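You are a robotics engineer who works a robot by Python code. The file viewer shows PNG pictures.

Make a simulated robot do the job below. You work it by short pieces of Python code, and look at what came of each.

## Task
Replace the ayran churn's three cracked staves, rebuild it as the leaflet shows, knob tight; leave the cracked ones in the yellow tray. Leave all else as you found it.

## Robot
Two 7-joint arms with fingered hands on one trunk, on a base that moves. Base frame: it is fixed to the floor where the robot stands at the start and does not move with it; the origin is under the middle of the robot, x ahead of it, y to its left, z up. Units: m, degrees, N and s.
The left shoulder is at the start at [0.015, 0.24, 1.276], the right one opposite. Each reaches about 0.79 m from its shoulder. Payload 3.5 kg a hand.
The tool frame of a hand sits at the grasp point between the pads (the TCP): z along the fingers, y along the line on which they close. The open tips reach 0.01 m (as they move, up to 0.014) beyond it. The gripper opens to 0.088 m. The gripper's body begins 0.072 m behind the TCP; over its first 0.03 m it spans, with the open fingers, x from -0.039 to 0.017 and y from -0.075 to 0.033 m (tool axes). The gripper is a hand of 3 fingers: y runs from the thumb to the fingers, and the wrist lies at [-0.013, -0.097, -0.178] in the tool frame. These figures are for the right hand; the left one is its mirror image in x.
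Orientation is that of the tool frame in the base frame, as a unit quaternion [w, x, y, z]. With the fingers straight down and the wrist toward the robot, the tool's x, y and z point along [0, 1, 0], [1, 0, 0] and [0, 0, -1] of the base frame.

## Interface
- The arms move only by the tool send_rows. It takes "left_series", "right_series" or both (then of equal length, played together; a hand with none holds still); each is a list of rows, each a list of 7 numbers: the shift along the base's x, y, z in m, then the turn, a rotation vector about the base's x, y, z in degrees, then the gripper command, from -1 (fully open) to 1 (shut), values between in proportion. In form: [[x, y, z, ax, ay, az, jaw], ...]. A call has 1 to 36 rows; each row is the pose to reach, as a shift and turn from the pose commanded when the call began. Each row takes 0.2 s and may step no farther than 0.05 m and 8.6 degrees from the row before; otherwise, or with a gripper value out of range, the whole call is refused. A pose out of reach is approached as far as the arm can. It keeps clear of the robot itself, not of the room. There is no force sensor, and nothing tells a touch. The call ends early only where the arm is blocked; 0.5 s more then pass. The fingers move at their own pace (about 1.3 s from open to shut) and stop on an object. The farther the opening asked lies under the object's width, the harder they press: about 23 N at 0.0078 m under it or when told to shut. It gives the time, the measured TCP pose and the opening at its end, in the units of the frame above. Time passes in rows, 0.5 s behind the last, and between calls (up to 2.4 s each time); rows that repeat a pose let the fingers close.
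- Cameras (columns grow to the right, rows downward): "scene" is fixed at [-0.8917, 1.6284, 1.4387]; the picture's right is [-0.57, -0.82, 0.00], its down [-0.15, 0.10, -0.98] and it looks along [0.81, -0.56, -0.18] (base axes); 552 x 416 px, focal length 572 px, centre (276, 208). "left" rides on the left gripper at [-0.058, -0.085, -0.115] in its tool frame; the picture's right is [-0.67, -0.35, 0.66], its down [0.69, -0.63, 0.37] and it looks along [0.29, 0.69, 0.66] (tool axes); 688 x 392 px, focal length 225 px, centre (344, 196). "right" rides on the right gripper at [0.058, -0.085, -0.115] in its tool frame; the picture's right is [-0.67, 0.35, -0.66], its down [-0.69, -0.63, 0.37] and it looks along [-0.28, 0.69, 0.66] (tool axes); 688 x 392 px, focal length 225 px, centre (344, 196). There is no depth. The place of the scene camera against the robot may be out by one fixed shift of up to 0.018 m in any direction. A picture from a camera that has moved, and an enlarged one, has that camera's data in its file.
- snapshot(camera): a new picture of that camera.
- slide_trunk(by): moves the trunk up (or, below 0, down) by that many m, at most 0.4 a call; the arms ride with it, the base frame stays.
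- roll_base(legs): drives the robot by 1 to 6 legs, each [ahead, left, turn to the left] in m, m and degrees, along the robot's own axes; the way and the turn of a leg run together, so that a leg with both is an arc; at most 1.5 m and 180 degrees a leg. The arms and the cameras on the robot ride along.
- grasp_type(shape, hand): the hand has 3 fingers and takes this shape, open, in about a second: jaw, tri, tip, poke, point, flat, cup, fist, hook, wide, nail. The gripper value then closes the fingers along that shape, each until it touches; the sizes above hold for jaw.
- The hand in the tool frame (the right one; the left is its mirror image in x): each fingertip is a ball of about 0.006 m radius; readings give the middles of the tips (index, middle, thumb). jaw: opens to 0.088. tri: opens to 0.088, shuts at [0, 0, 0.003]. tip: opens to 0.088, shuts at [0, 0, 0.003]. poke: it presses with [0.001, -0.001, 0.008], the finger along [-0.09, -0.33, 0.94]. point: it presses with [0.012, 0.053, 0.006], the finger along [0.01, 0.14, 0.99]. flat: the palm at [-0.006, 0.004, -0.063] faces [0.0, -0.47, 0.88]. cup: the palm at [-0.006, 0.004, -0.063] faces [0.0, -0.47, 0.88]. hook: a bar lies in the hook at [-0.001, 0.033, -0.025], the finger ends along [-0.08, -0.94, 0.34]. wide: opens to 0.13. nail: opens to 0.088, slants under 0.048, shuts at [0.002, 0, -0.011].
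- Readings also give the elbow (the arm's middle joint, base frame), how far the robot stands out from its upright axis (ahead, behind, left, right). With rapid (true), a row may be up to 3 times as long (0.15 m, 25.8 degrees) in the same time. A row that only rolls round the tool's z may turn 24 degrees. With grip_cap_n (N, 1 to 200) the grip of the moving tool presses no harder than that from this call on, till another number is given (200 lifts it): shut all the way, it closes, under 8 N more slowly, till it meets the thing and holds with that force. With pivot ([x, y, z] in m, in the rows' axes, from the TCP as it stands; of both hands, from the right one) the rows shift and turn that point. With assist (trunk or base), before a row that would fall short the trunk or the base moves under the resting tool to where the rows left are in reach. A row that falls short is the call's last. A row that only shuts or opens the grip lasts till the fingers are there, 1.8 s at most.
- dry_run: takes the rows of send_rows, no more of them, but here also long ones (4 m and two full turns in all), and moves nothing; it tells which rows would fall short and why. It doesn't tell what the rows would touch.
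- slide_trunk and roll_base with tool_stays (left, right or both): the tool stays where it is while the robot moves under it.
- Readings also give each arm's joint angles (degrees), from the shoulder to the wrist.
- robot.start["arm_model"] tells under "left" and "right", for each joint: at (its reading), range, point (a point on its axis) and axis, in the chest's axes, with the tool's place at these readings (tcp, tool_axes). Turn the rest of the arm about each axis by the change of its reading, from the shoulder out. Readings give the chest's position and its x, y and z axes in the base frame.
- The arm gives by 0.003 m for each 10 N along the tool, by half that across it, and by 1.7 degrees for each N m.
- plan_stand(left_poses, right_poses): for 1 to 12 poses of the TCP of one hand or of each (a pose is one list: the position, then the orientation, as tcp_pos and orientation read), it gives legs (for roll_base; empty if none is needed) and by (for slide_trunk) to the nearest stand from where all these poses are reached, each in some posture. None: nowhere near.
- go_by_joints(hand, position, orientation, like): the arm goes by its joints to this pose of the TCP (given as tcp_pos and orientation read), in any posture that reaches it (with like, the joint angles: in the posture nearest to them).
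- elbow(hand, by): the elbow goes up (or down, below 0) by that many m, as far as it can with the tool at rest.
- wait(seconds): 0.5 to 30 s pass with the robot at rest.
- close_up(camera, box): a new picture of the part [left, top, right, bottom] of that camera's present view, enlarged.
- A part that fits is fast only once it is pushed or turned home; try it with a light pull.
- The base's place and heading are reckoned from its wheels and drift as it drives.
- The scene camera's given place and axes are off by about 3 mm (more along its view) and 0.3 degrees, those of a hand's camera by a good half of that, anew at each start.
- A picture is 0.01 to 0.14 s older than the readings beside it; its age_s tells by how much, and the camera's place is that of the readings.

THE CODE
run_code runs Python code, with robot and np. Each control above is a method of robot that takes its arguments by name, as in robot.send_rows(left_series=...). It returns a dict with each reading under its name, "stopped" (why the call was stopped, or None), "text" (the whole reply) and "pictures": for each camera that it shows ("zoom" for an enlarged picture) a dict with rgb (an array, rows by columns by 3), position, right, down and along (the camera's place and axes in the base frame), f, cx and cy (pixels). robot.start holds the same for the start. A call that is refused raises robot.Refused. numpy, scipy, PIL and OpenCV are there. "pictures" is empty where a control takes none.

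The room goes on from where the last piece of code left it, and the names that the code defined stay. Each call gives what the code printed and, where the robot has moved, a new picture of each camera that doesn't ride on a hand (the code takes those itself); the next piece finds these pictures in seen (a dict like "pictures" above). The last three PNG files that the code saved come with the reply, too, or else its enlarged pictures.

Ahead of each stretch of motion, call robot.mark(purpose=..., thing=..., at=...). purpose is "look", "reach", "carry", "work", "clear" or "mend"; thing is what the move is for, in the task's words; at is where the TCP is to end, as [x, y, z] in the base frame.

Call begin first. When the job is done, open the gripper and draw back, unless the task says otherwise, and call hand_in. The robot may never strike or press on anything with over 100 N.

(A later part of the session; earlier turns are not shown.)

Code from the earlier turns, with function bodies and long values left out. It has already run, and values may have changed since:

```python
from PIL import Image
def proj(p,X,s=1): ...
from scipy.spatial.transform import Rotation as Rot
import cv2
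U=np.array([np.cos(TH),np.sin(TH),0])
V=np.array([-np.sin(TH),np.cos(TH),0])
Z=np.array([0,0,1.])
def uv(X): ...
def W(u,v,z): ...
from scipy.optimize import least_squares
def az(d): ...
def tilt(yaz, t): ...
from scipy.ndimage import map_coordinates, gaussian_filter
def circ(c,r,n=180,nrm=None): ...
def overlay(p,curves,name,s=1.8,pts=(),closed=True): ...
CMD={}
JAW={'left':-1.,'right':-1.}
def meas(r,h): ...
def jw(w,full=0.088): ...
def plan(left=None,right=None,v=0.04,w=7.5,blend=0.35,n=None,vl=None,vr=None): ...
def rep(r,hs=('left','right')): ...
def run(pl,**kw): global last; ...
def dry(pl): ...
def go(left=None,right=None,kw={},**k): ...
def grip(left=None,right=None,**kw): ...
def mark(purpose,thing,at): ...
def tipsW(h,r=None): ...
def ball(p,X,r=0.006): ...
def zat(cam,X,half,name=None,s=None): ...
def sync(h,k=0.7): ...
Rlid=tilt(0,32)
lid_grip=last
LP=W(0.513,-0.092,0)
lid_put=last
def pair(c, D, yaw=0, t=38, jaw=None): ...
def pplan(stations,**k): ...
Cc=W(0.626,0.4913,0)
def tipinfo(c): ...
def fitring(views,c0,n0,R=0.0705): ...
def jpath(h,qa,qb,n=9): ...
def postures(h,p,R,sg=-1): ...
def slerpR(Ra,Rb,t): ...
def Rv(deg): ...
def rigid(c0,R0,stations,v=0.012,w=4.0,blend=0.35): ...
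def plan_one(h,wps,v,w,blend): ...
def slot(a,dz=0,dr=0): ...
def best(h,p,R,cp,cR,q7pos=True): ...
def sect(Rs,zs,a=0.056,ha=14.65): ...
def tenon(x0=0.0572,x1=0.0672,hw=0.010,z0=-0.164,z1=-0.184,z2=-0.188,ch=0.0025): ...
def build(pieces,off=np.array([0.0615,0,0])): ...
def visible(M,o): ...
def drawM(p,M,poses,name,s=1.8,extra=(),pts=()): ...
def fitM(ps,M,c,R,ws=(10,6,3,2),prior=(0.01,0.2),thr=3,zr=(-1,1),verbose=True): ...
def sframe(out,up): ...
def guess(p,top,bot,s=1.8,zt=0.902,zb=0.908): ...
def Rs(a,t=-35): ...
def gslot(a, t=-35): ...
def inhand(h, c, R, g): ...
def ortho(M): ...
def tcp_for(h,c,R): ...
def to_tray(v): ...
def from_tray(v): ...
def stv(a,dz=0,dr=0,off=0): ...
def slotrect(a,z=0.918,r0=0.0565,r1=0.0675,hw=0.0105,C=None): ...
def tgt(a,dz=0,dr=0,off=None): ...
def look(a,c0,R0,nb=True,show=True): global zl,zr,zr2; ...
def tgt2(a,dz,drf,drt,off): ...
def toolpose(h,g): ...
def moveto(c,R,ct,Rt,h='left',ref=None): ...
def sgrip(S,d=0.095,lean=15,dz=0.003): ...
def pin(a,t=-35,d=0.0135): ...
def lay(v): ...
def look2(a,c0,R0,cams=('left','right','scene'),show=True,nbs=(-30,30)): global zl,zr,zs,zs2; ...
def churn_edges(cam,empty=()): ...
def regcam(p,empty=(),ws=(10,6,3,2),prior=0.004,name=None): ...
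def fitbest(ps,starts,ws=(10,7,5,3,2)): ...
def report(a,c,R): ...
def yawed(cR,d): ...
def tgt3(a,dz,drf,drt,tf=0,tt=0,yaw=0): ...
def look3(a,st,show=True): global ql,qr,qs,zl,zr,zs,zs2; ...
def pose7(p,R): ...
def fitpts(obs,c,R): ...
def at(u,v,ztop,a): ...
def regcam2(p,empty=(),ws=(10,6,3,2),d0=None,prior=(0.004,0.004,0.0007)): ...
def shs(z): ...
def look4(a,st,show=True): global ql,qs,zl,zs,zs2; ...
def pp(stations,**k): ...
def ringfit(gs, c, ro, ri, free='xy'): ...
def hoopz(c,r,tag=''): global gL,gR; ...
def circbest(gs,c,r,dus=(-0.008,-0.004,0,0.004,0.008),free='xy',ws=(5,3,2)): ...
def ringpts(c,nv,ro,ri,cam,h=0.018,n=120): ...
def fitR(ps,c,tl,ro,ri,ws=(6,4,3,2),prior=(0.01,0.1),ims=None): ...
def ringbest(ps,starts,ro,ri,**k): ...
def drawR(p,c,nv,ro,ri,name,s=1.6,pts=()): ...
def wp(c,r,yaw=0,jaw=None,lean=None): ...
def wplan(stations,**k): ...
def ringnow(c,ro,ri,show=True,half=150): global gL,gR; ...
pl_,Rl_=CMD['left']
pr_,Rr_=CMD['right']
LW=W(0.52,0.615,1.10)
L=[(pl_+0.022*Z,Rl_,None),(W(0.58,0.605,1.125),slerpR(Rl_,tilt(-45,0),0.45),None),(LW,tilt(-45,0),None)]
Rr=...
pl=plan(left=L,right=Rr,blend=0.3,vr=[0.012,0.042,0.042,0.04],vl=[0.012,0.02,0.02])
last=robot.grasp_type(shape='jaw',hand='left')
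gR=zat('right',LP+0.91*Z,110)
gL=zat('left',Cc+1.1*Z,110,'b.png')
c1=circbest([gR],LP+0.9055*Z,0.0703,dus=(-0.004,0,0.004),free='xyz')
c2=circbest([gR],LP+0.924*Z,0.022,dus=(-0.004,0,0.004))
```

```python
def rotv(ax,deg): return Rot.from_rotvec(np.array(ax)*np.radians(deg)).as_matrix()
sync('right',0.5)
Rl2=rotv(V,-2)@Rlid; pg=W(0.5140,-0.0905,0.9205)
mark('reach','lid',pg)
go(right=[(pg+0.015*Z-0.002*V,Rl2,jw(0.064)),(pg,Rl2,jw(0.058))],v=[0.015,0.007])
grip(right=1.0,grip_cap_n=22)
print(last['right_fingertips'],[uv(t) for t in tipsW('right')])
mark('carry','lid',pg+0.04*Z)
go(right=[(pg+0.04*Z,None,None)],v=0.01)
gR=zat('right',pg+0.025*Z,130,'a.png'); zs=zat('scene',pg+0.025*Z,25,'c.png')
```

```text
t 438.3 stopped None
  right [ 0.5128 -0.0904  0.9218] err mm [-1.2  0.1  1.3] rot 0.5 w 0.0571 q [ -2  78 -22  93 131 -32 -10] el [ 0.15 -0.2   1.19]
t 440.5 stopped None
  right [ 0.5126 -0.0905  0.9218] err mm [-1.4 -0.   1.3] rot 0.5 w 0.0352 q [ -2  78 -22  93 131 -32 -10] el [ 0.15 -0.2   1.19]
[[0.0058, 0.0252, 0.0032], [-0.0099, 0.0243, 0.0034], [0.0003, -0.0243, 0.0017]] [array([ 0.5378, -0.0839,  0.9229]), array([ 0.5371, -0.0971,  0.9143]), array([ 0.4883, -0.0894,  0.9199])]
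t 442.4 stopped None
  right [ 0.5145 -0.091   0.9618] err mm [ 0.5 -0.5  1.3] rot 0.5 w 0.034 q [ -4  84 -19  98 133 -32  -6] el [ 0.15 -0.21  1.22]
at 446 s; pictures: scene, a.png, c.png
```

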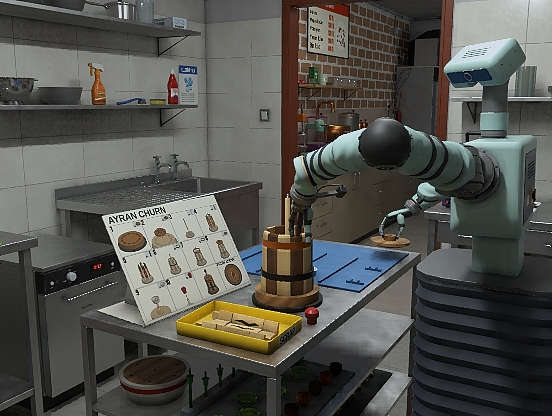

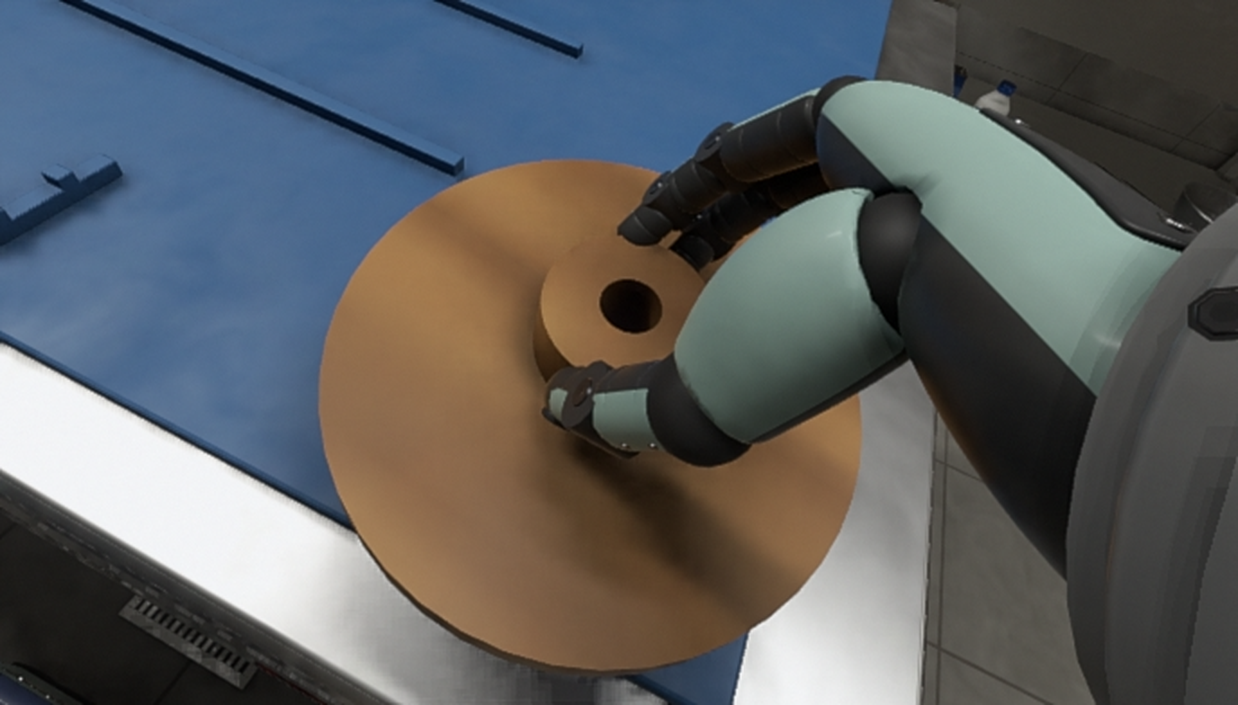

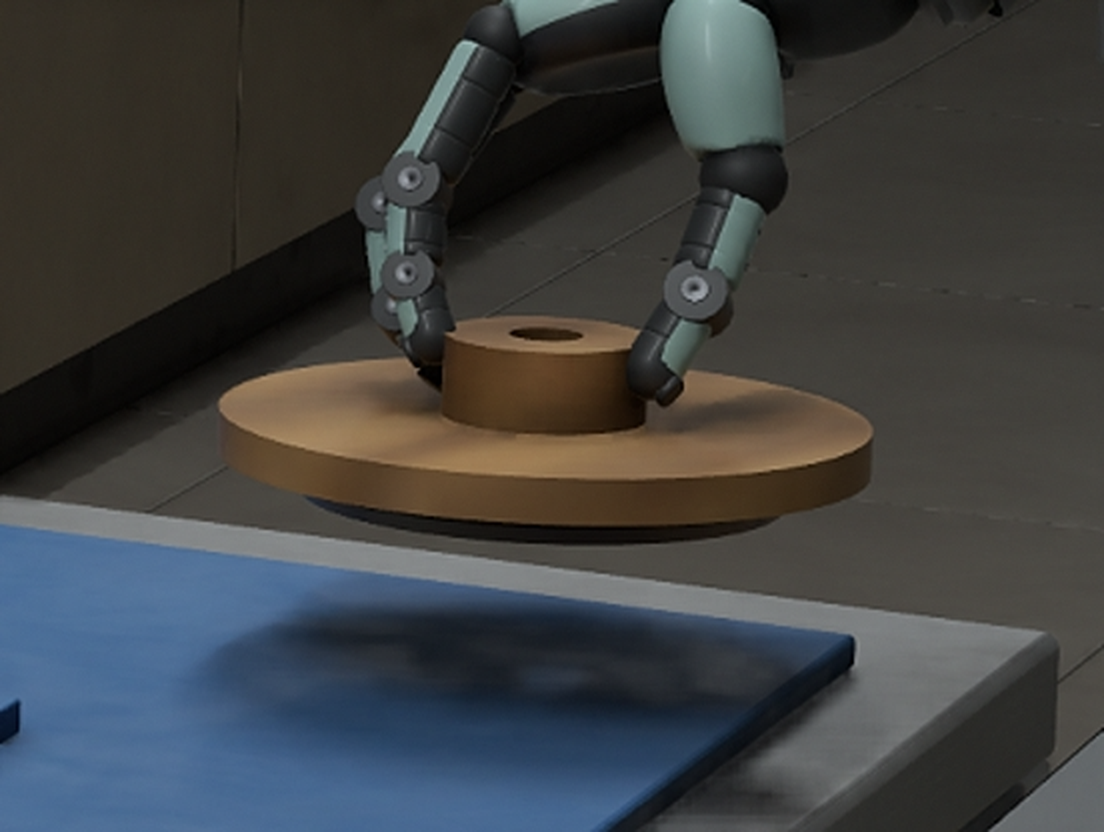

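```python
def revpts(c,nv,prof,cam,n=120):
    nv=nv/np.linalg.norm(nv); a=U-nv*(U@nv); a/=np.linalg.norm(a); b=np.cross(nv,a); P=[];T=[];OK=[]
    for r,dz,mode in prof:
        m=max(30,int(n*min(1,r/0.05))); t=np.linspace(0,2*np.pi,m,endpoint=False)
        e=np.cos(t)[:,None]*a+np.sin(t)[:,None]*b; X=c+r*e+dz*nv; d=cam-X; f=(d*e).sum(1)/np.linalg.norm(d,axis=1); up=(cam-c-dz*nv)@nv>0
        ok={'top':(f>0.08)|up,'bot':(f>0.08)|(not up),'front':f>0.08,'back':f<-0.08,'hole':np.full(m,up),'holeb':np.full(m,not up)}[mode]
        P.append(X);T.append(-np.sin(t)[:,None]*a+np.cos(t)[:,None]*b);OK.append(ok)
    return np.vstack(P),np.vstack(T),np.concatenate(OK)
def fitV(ps,c,tl,prof,ws=(6,4,3,2),prior=(0.003,0.1),ims=None):
    x0=np.r_[c,tl]; x=x0.copy(); ims=ims or [gaussian_filter(p['rgb'].astype(float),(0.7,0.7,0)) for p in ps]
    N=lambda x:Z+x[3]*U+x[4]*V
    for w in ws:
        D=[]
        for p,im in zip(ps,ims):
            X,T,ok=revpts(x[:3],N(x),prof,p['position']); q=proj(p,X); t=proj(p,X+1e-4*T)-q; t/=np.linalg.norm(t,axis=1)[:,None]; n=np.c_[t[:,1],-t[:,0]]
            ss=np.arange(-w,w+.01,0.25); S=q[:,None]+ss[None,:,None]*n[:,None]
            pr=np.stack([map_coordinates(im[...,k],[S[...,1]-0.5,S[...,0]-0.5],order=1,mode='nearest') for k in range(3)],-1)
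            g=np.linalg.norm(np.gradient(pr,0.25,axis=1),axis=2); i=(np.minimum(g,25+0.1*g)*(1-0.3*(ss/w)**2)).argmax(1); H,Wd=im.shape[:2]
            k=ok&(g.max(1)>3)&(i>0)&(i<len(ss)-1)&(q[:,0]>3)&(q[:,0]<Wd-3)&(q[:,1]>3)&(q[:,1]<H-3)
            D.append((k,(q+ss[i][:,None]*n)[k],n[k]))
        def f(y): return np.concatenate([((proj(p,revpts(y[:3],N(y),prof,p['position'])[0][k])-e)*n).sum(1) for p,(k,e,n) in zip(ps,D)]+[(y[:3]-x0[:3])/prior[0],(y[3:]-x0[3:])/prior[1]])
        s=least_squares(f,x,loss='cauchy',f_scale=max(0.6,w/5),x_scale=[1e-3]*3+[1e-2]*2,max_nfev=30); x=s.x
    return x[:3],N(x)/np.linalg.norm(N(x)),int((abs(s.fun)<0.8).sum()),len(s.fun)
def revbest(ps,c,prof,d=0.003,tls=((0,0),),**k):
    ims=[gaussian_filter(p['rgb'].astype(float),(0.7,0.7,0)) for p in ps]; p=ps[0]
    b=max((fitV(ps,c+a*np.array(p['right'])+b_*np.array(p['down']),tl,prof,ims=ims,**k) for a in(-d,0,d) for b_ in(-d,0,d) for tl in tls),key=lambda a:a[2])
    print('  at',uv(b[0]),'normal',uv(b[1]).round(3),'inl %d/%d'%b[2:]); return b[0],b[1]
def drawV(p,items,name,s=1.8,pts=()):
    overlay(p,[],name,s,pts=pts); im=np.array(Image.open(name))
    for c,nv,prof in items:
        X,T,ok=revpts(c,nv,prof,p['position'])
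        for q in proj(p,X[ok],s): cv2.circle(im,(int(q[0]*4-2),int(q[1]*4-2)),4,(0,255,0),-1,cv2.LINE_AA,2)
    Image.fromarray(im).save(name)
LID=[(0.0703,0,'top'),(0.0703,-0.0095,'bot'),(0.022,0.018,'top'),(0.022,0,'front'),(0.008,0.018,'hole')]
pm,Rm=meas(last,'right')
c,nv=revbest([gR],pm-0.015*Z,LID); print('rel',uv(c-pm)); drawV(gR,[(c,nv,LID)],'a.png')
c2,nv2=revbest([shs(zs)],pm-0.015*Z+0.004*U,LID); drawV(shs(zs),[(c2,nv2,LID)],'b.png',2)
lidrel0=(c-pm)@Rm, nv@Rm
pl=plan(right=[(W(0.53,0.0,1.06),None,None),(W(0.60,0.34,1.235),None,None),(W(0.6255,0.4915,1.236),None,None)],v=[0.035,0.04,0.025]); dry(pl)
```

```text
at [ 0.516  -0.0885  0.9462] normal [-0.008 -0.049  0.999] inl 180/192
rel [ 0.0015  0.0025 -0.0156]
  at [ 0.5212 -0.097   0.9453] normal [ 0.015 -0.037  0.999] inl 256/275
dry 21 every row is in reach
right fingertips at the last pose, as now bent (base frame): [[0.368, 0.73, 1.237], [0.375, 0.719, 1.229], [0.326, 0.705, 1.234]]
at 449 s; pictures: scene, a.png, b.png
```

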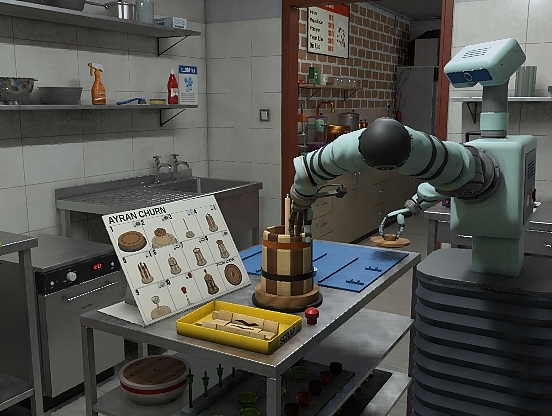

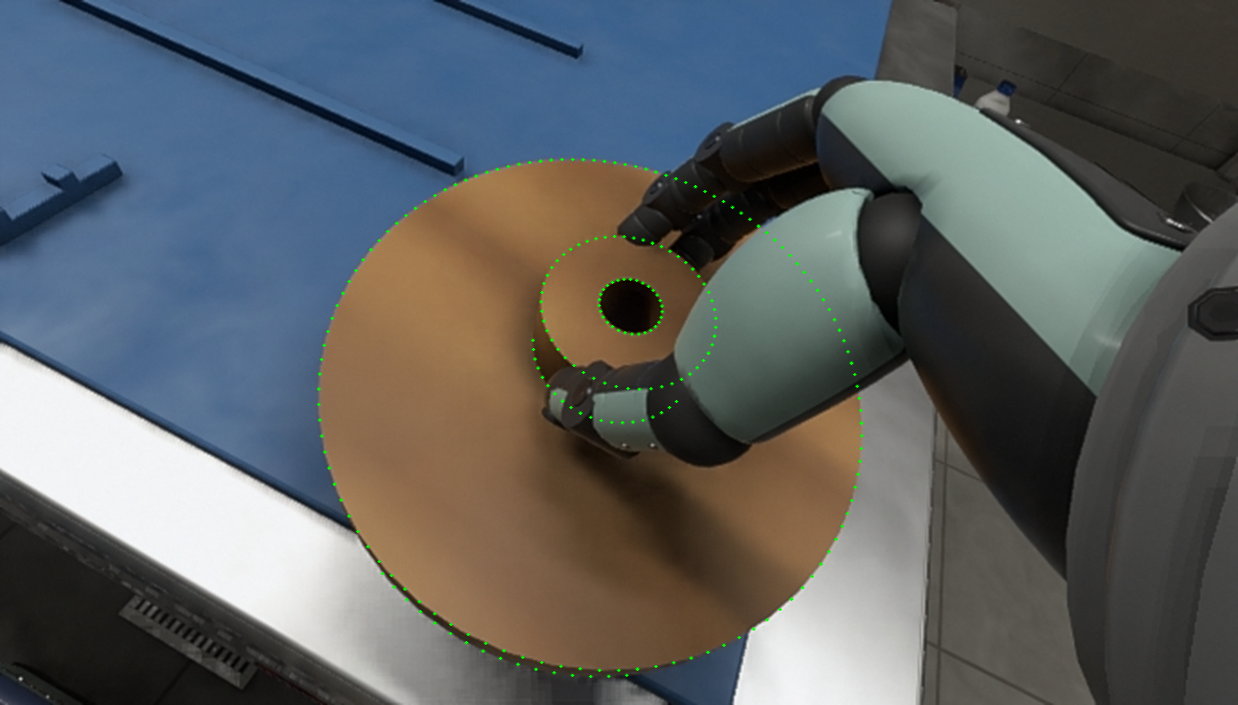

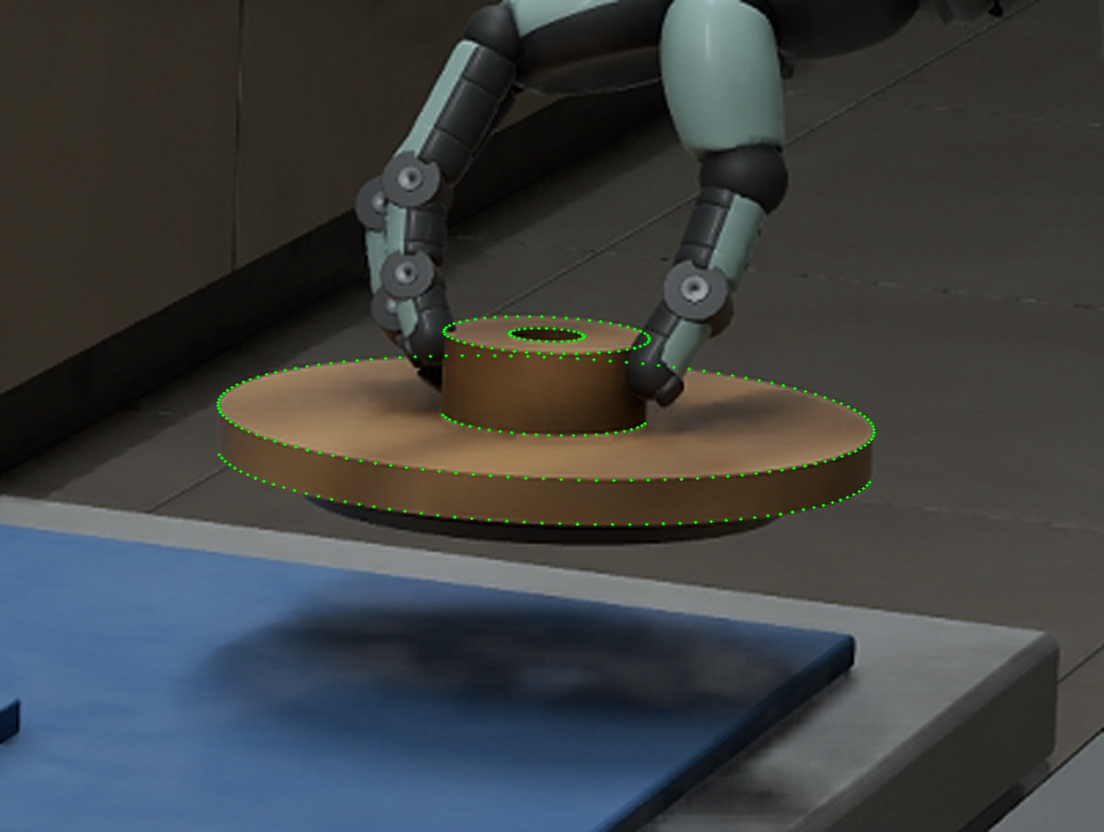

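```python
Rl3=rotv(U,-2.6)@CMD['right'][1]
pl=plan(right=[(W(0.53,0.0,1.06),Rl3,None),(W(0.60,0.33,1.238),None,None),(W(0.6255,0.4915,1.234),None,None)],v=[0.035,0.04,0.025]); r=dry(pl)
assert 'every row' in r['text']
mark('carry','lid',pl['right'][-1][0]); run(pl)
def lidnow(show=True):
    global gL,gR,zs
    pm,Rm=meas(last,'right'); c0=pm-0.0155*Z
    gR=zat('right',c0,130); gL=zat('left',c0-0.02*Z,90); zs=zat('scene',c0-0.02*Z,30)
    out=[]
    for p,n in ((gR,'a.png'),(gL,'b.png'),(shs(zs),'c.png')):
        c,nv=revbest([p],c0,LID); out.append((c,nv))
        if show: drawV(p,[(c,nv,LID)],n,2 if n=='c.png' else 1.8)
    return out
o=lidnow()
```

```text
dry 21 every row is in reach
right fingertips at the last pose, as now bent (base frame): [[0.368, 0.73, 1.235], [0.375, 0.719, 1.228], [0.326, 0.705, 1.232]]
t 456.7 stopped None
  right [0.6254 0.4942 1.2343] err mm [-0.1  2.7  0.3] rot 0.2 w 0.0329 q [ 95  20 -59  84  80 -87 120] el [0.46 0.12 1.31]
  at [0.6275 0.494  1.2193] normal [-0.015 -0.033  0.999] inl 188/199
  at [0.6211 0.4973 1.2184] normal [-0.008 -0.039  0.999] inl 77/81
  at [0.6257 0.4952 1.2191] normal [-0.007 -0.031  1.   ] inl 199/224
at 462 s; pictures: scene, a.png, b.png, c.png
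```

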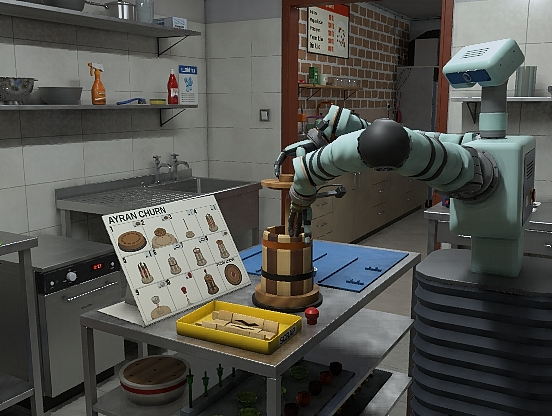

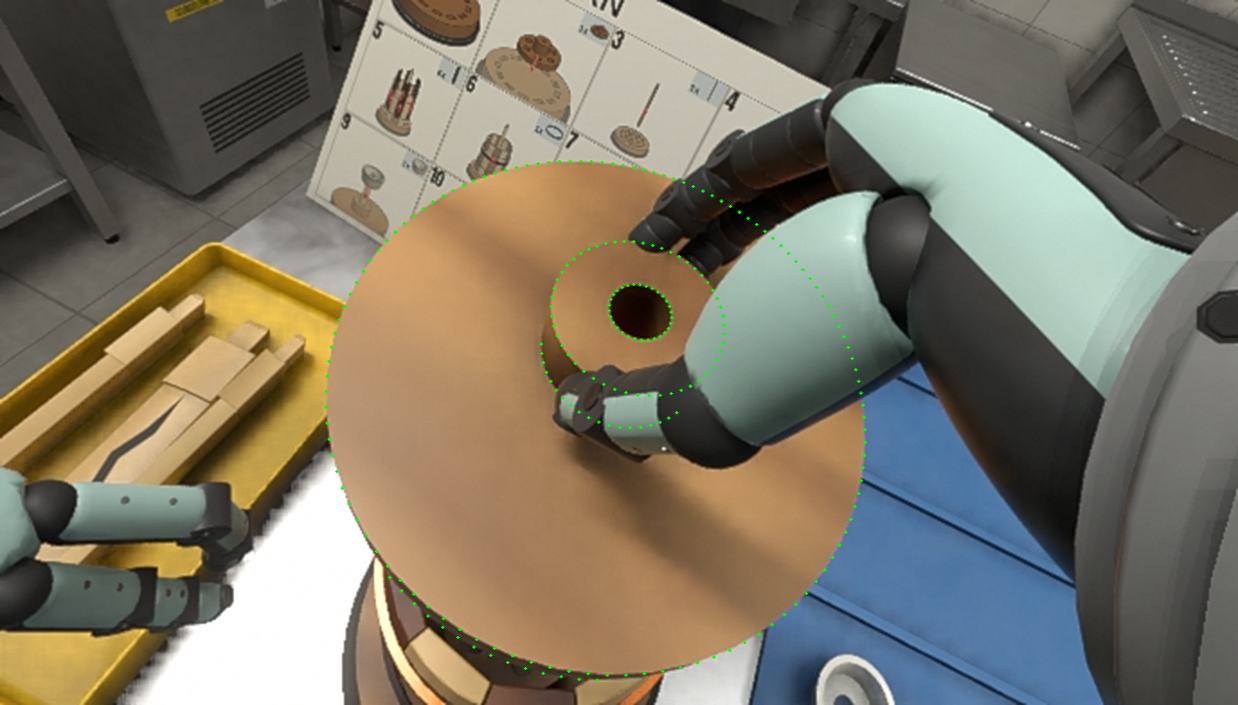

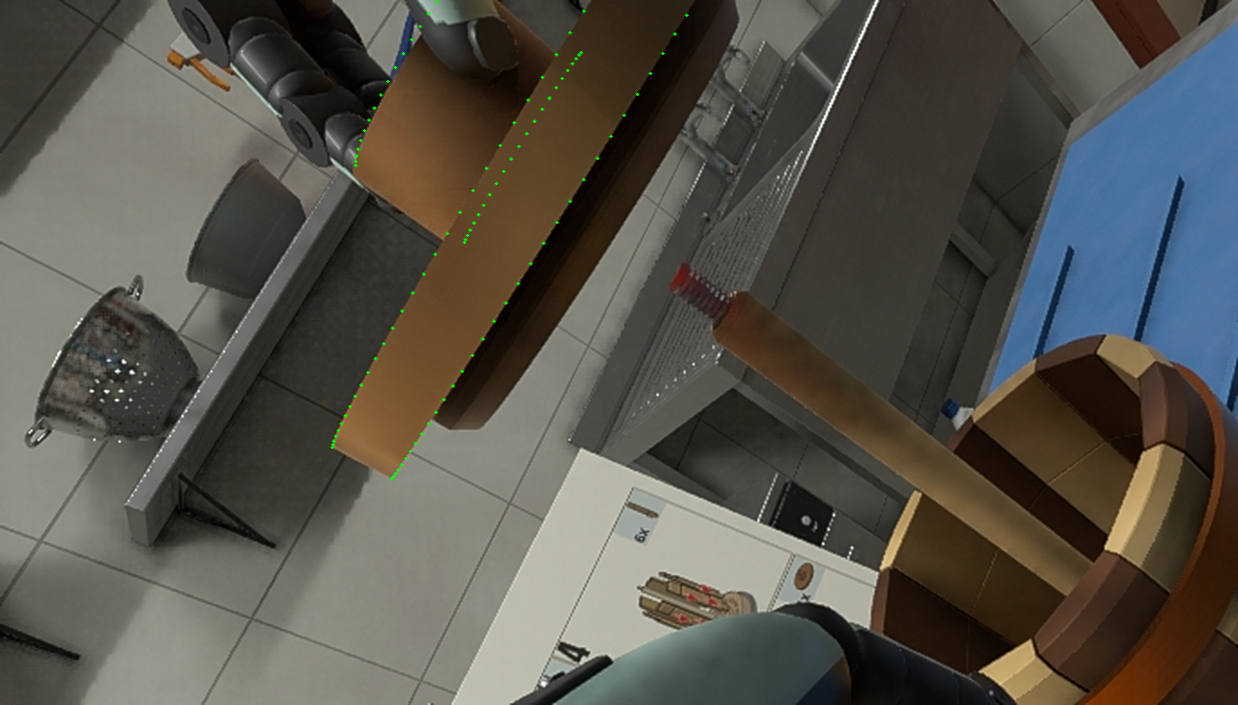

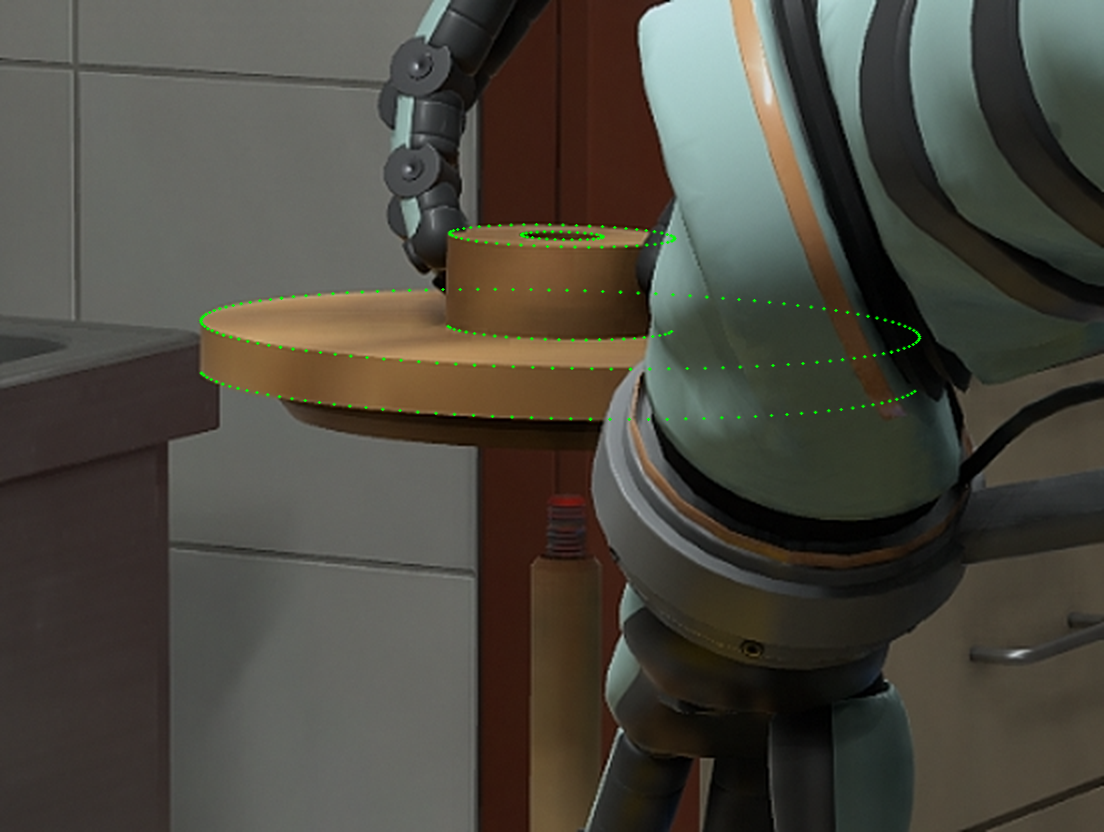

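```python
def lat(p,q,s,X):
    # sideways offset (horizontal, across the view) of pixel q from point X
    d=np.array(p['along'])+((q[0]/s-p['cx'])*np.array(p['right'])+(q[1]/s-p['cy'])*np.array(p['down']))/p['f']; d/=np.linalg.norm(d)
    o=np.array(p['position']); Y=o+d*((X-o)[:2]@d[:2])/(d[:2]@d[:2]); return Y
S=shs(zs)
for p,q,s,(c,nv) in ((gL,(681,277),1.8,o[1]),(S,(566,499),2,o[2])):
    Y=lat(p,q,s,Cc); print('stud vs Cc',uv(Y)); hb=c-0.0175*nv; Y=lat(p,q,s,hb); print('  stud - hole bottom',(uv(Y-hb)*1000).round(1))
# churn centre as the left camera sees it
c,nv=revbest([gL],Cc+1.065*Z,[(0.0705,0,'front'),(0.0705,-0.018,'front')],prior=(0.003,0.01))
g=zat('left',Cc+1.06*Z,110); c,nv=revbest([g],Cc+1.065*Z,[(0.0705,0,'front'),(0.0705,-0.018,'front'),(0.074,-0.088,'front'),(0.074,-0.106,'front'),(0.09,-0.147,'front')],prior=(0.003,0.01))
drawV(g,[(c,nv,[(0.0705,0,'front'),(0.0705,-0.018,'front'),(0.074,-0.088,'front'),(0.074,-0.106,'front'),(0.09,-0.147,'front')])],'a.png',pts=[c+0.12*Z])
print(uv(lat(gL,(681,277),1.8,c)))
```

```text
stud vs Cc [0.6279 0.494  1.1844]
  stud - hole bottom [  0.3   0.4 -15.6]
stud vs Cc [0.6262 0.4914 1.1844]
  stud - hole bottom [ -1.4  -0.8 -16.5]
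  at [0.6282 0.4942 1.0653] normal [-0.002 -0.     1.   ] inl 43/45
  at [0.6269 0.4949 1.0672] normal [-0.007  0.01   1.   ] inl 191/210
[0.6268 0.4948 1.1846]
at 465 s; pictures: a.png
```

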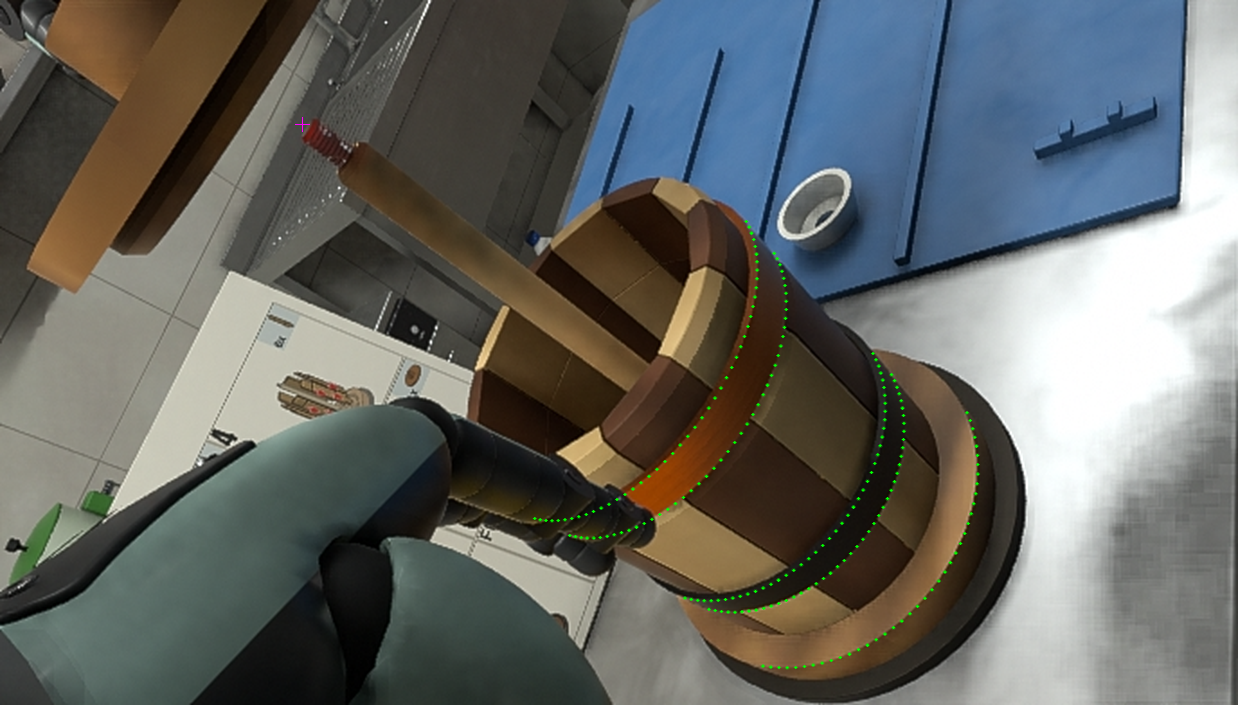

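```python
CH=[(0.0705,0,'top'),(0.0705,-0.018,'front'),(0.074,-0.088,'front'),(0.09,-0.147,'top'),(0.1,-0.173,'top')]
g=zat('right',Cc+1.06*Z-0.05*U,70)
c,nv=revbest([g],Cc+1.065*Z,CH[:1],prior=(0.002,0.003))
drawV(g,[(Cc+1.065*Z,Z,CH)],'a.png'); drawV(g,[(c,nv,CH)],'b.png')
gl=zat('left',Cc+1.21*Z,60); drawV(gl,[(W(0.6264,0.4985,1.2195),o[0][1],LID+[(0.0565,-0.0095,'front'),(0.054,-0.0175,'bot')])],'c.png')
```

```text
at [0.6254 0.4937 1.062 ] normal [ 0.055 -0.     0.998] inl 45/52
at 470 s; pictures: a.png, b.png, c.png
```

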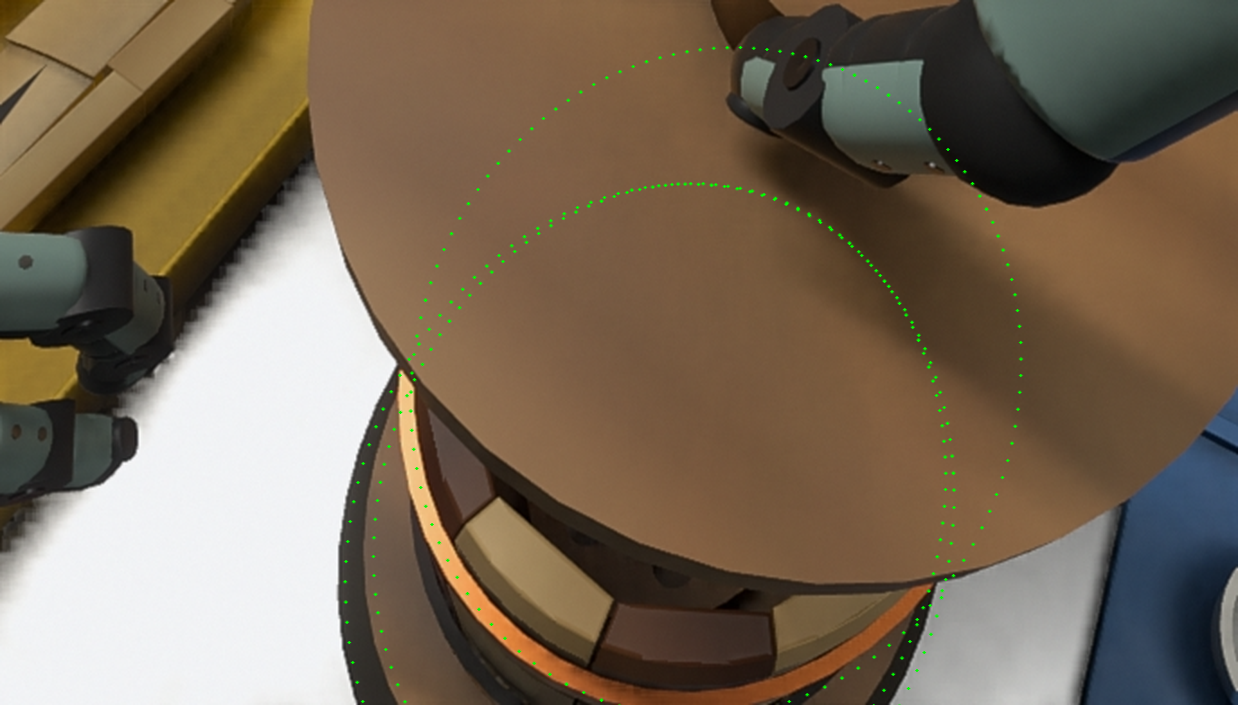

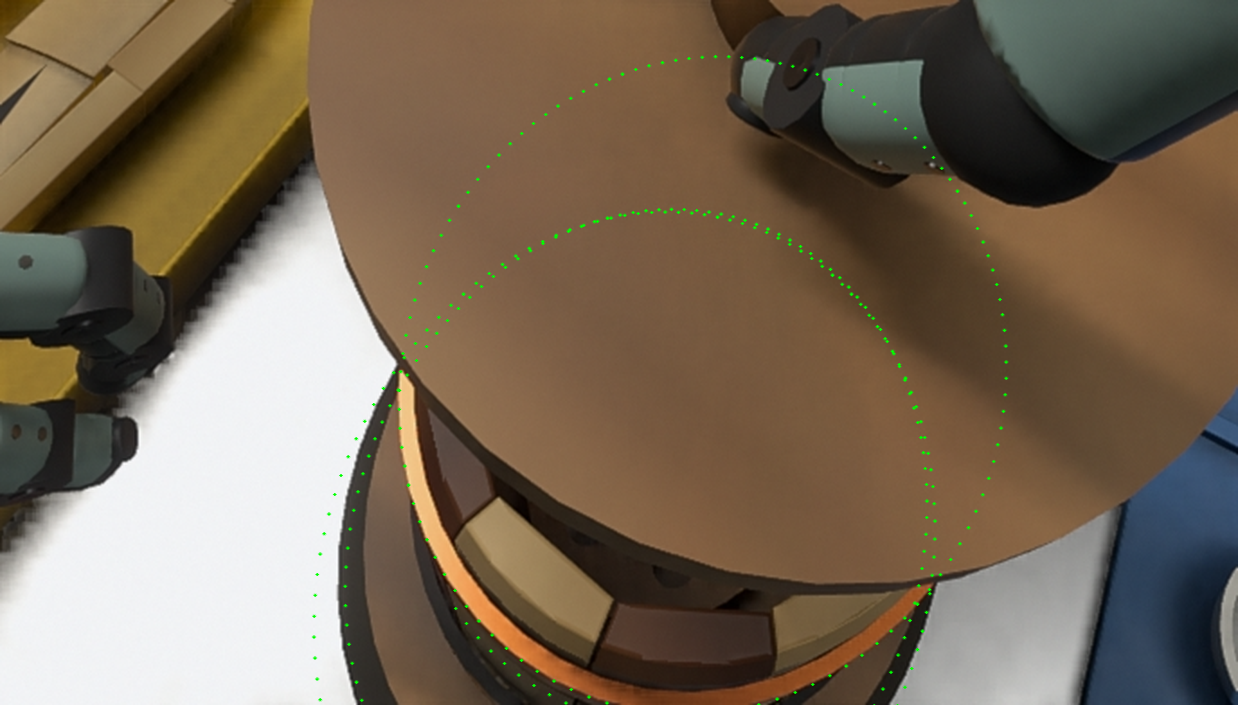

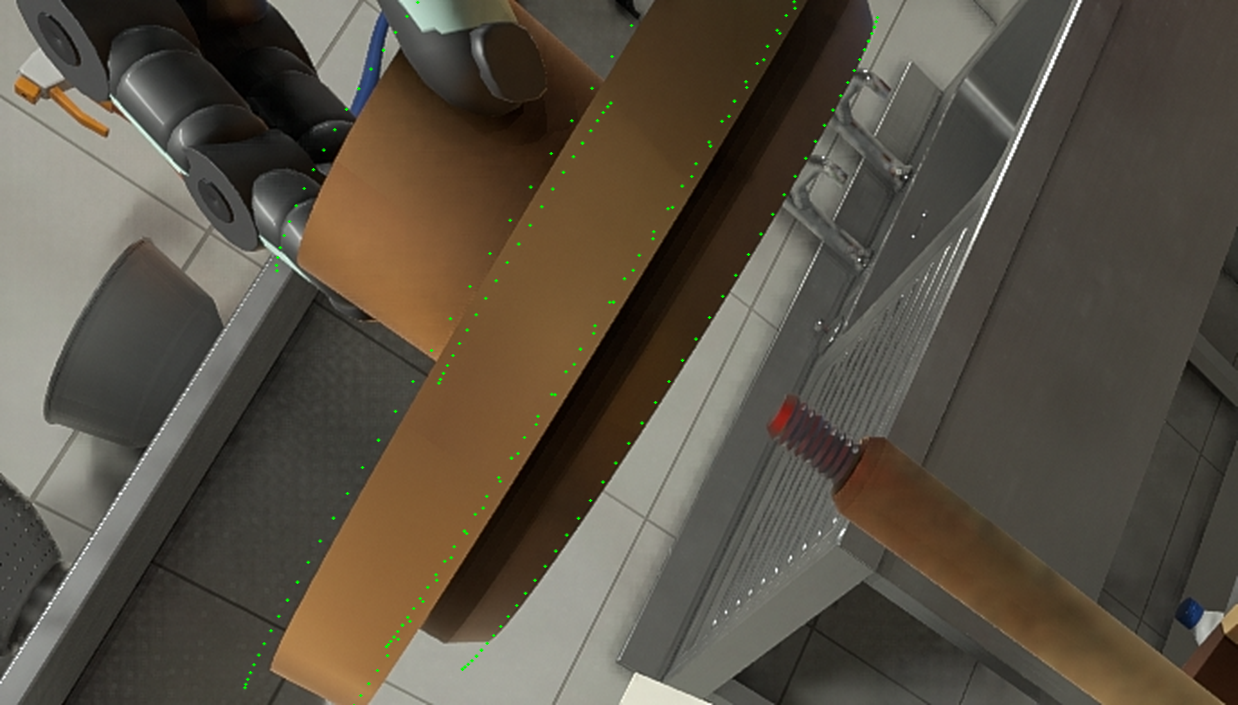

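```python
def align(nv):
    ax=np.cross(nv,Z); s=np.linalg.norm(ax); return Rot.from_rotvec(ax/s*np.arcsin(s)).as_matrix() if s>1e-9 else np.eye(3)
sync('right',0.9)
p,R=CMD['right']; hb=W(0.6267,0.4919,1.2015); nv=W(-0.01,-0.033,1.0); nv/=np.linalg.norm(nv); D=align(nv)
def at(z): return Cc+z*Z+D@(p-hb)
mark('carry','lid',at(1.09))
go(right=[(at(1.192),D@R,None),(at(1.165),None,None),(at(1.091),None,None)],v=[0.005,0.007,0.015])
pm,Rm=meas(last,'right'); c0=pm-0.0155*Z
gR=zat('right',c0,130); gL=zat('left',c0-0.01*Z,90); zs=zat('scene',c0-0.0*Z,35); o=[]
for p_,n in ((gR,'a.png'),(gL,'b.png'),(shs(zs),'c.png')):
    c,nv=revbest([p_],c0,LID,d=0.002); o.append((c,nv)); drawV(p_,[(c,nv,LID)],n,2 if n=='c.png' else 1.8)
```

```text
t 473.9 stopped None
  right [0.6261 0.4922 1.1238] err mm [ 1.1 -2.2  0.1] rot 0.2 w 0.0326 q [ 84  17 -66  86  68 -81 121] el [0.46 0.12 1.25]
  at [0.6266 0.4924 1.1083] normal [ 0.002 -0.003  1.   ] inl 171/191
  at [0.6304 0.4936 1.1081] normal [ 0.002 -0.003  1.   ] inl 201/231
  at [0.6292 0.4885 1.1072] normal [0.004 0.002 1.   ] inl 198/231
at 479 s; pictures: scene, a.png, b.png, c.png
```

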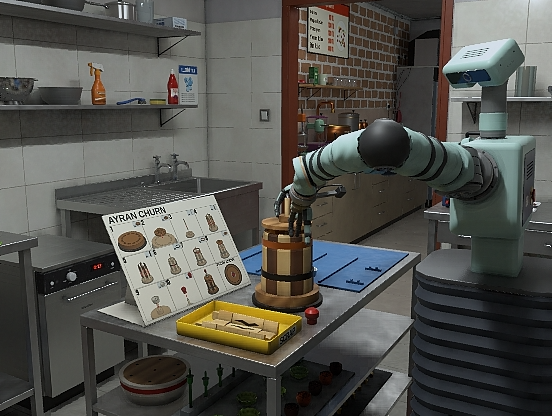

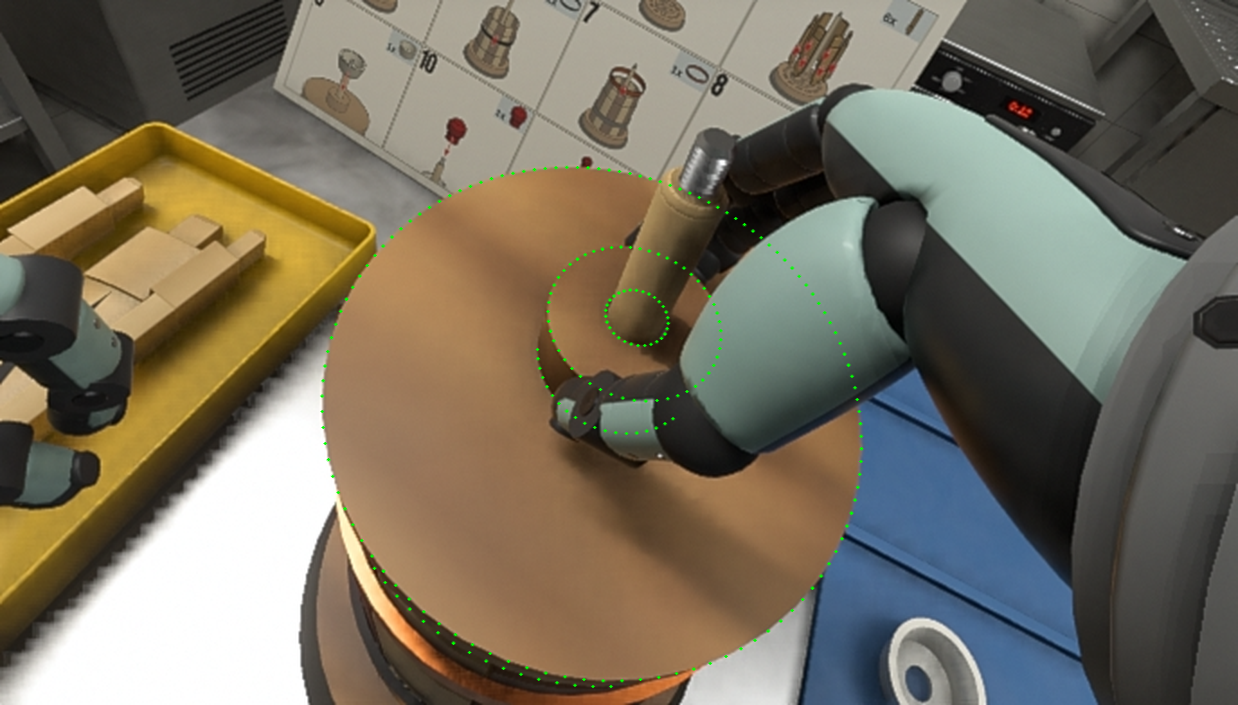

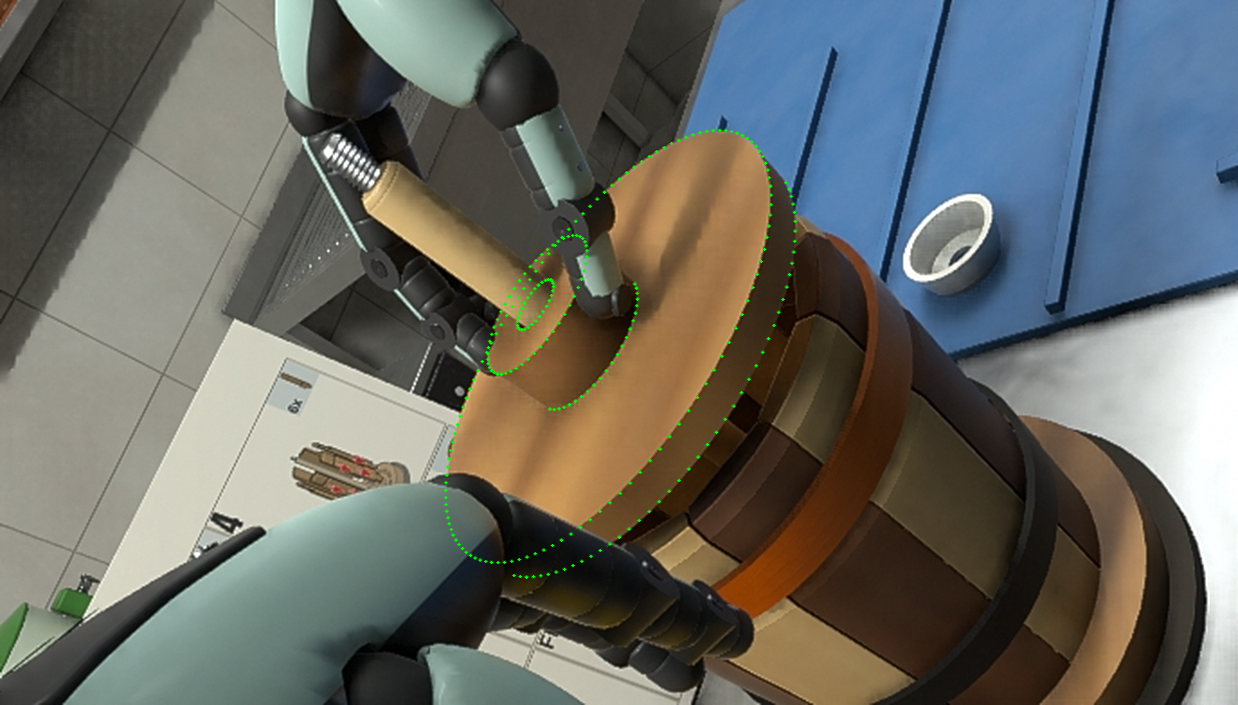

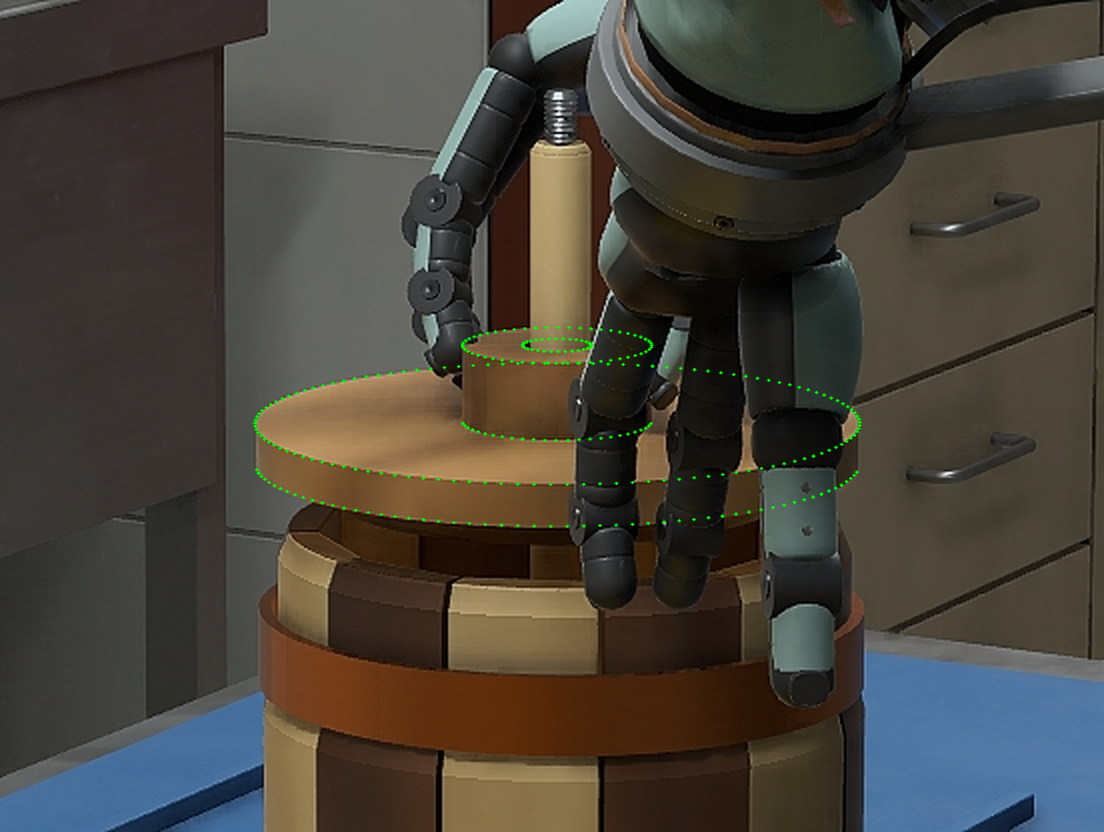

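```python
p,R=CMD['right']; d=W(-0.0018,0.0008,0)
mark('work','lid',p+d-0.018*Z)
go(right=[(p+d-0.004*Z,None,None),(p+d-0.018*Z,None,None)],v=0.004)
pm,Rm=meas(last,'right'); c0=Cc+1.0925*Z
gR=zat('right',c0,130); gL=zat('left',c0-0.01*Z,90); zs=zat('scene',c0-0.0*Z,35); o=[]
for p_,n in ((gR,'a.png'),(gL,'b.png'),(shs(zs),'c.png')):
    c,nv=revbest([p_],c0,LID,d=0.002); o.append((c,nv)); drawV(p_,[(c,nv,LID)],n,2 if n=='c.png' else 1.8)
```

```text
t 481.6 stopped None
  right [0.6234 0.4927 1.1084] err mm [ 0.1 -2.5  2.7] rot 0.2 w 0.0326 q [ 83  16 -67  86  65 -80 121] el [0.46 0.12 1.24]
  at [0.6256 0.4917 1.0948] normal [-0.003  0.002  1.   ] inl 169/183
  at [0.6289 0.4942 1.0931] normal [-0.004  0.     1.   ] inl 201/250
  at [0.6281 0.4881 1.0921] normal [-0.002  0.004  1.   ] inl 195/243
at 487 s; pictures: scene, a.png, b.png, c.png
```

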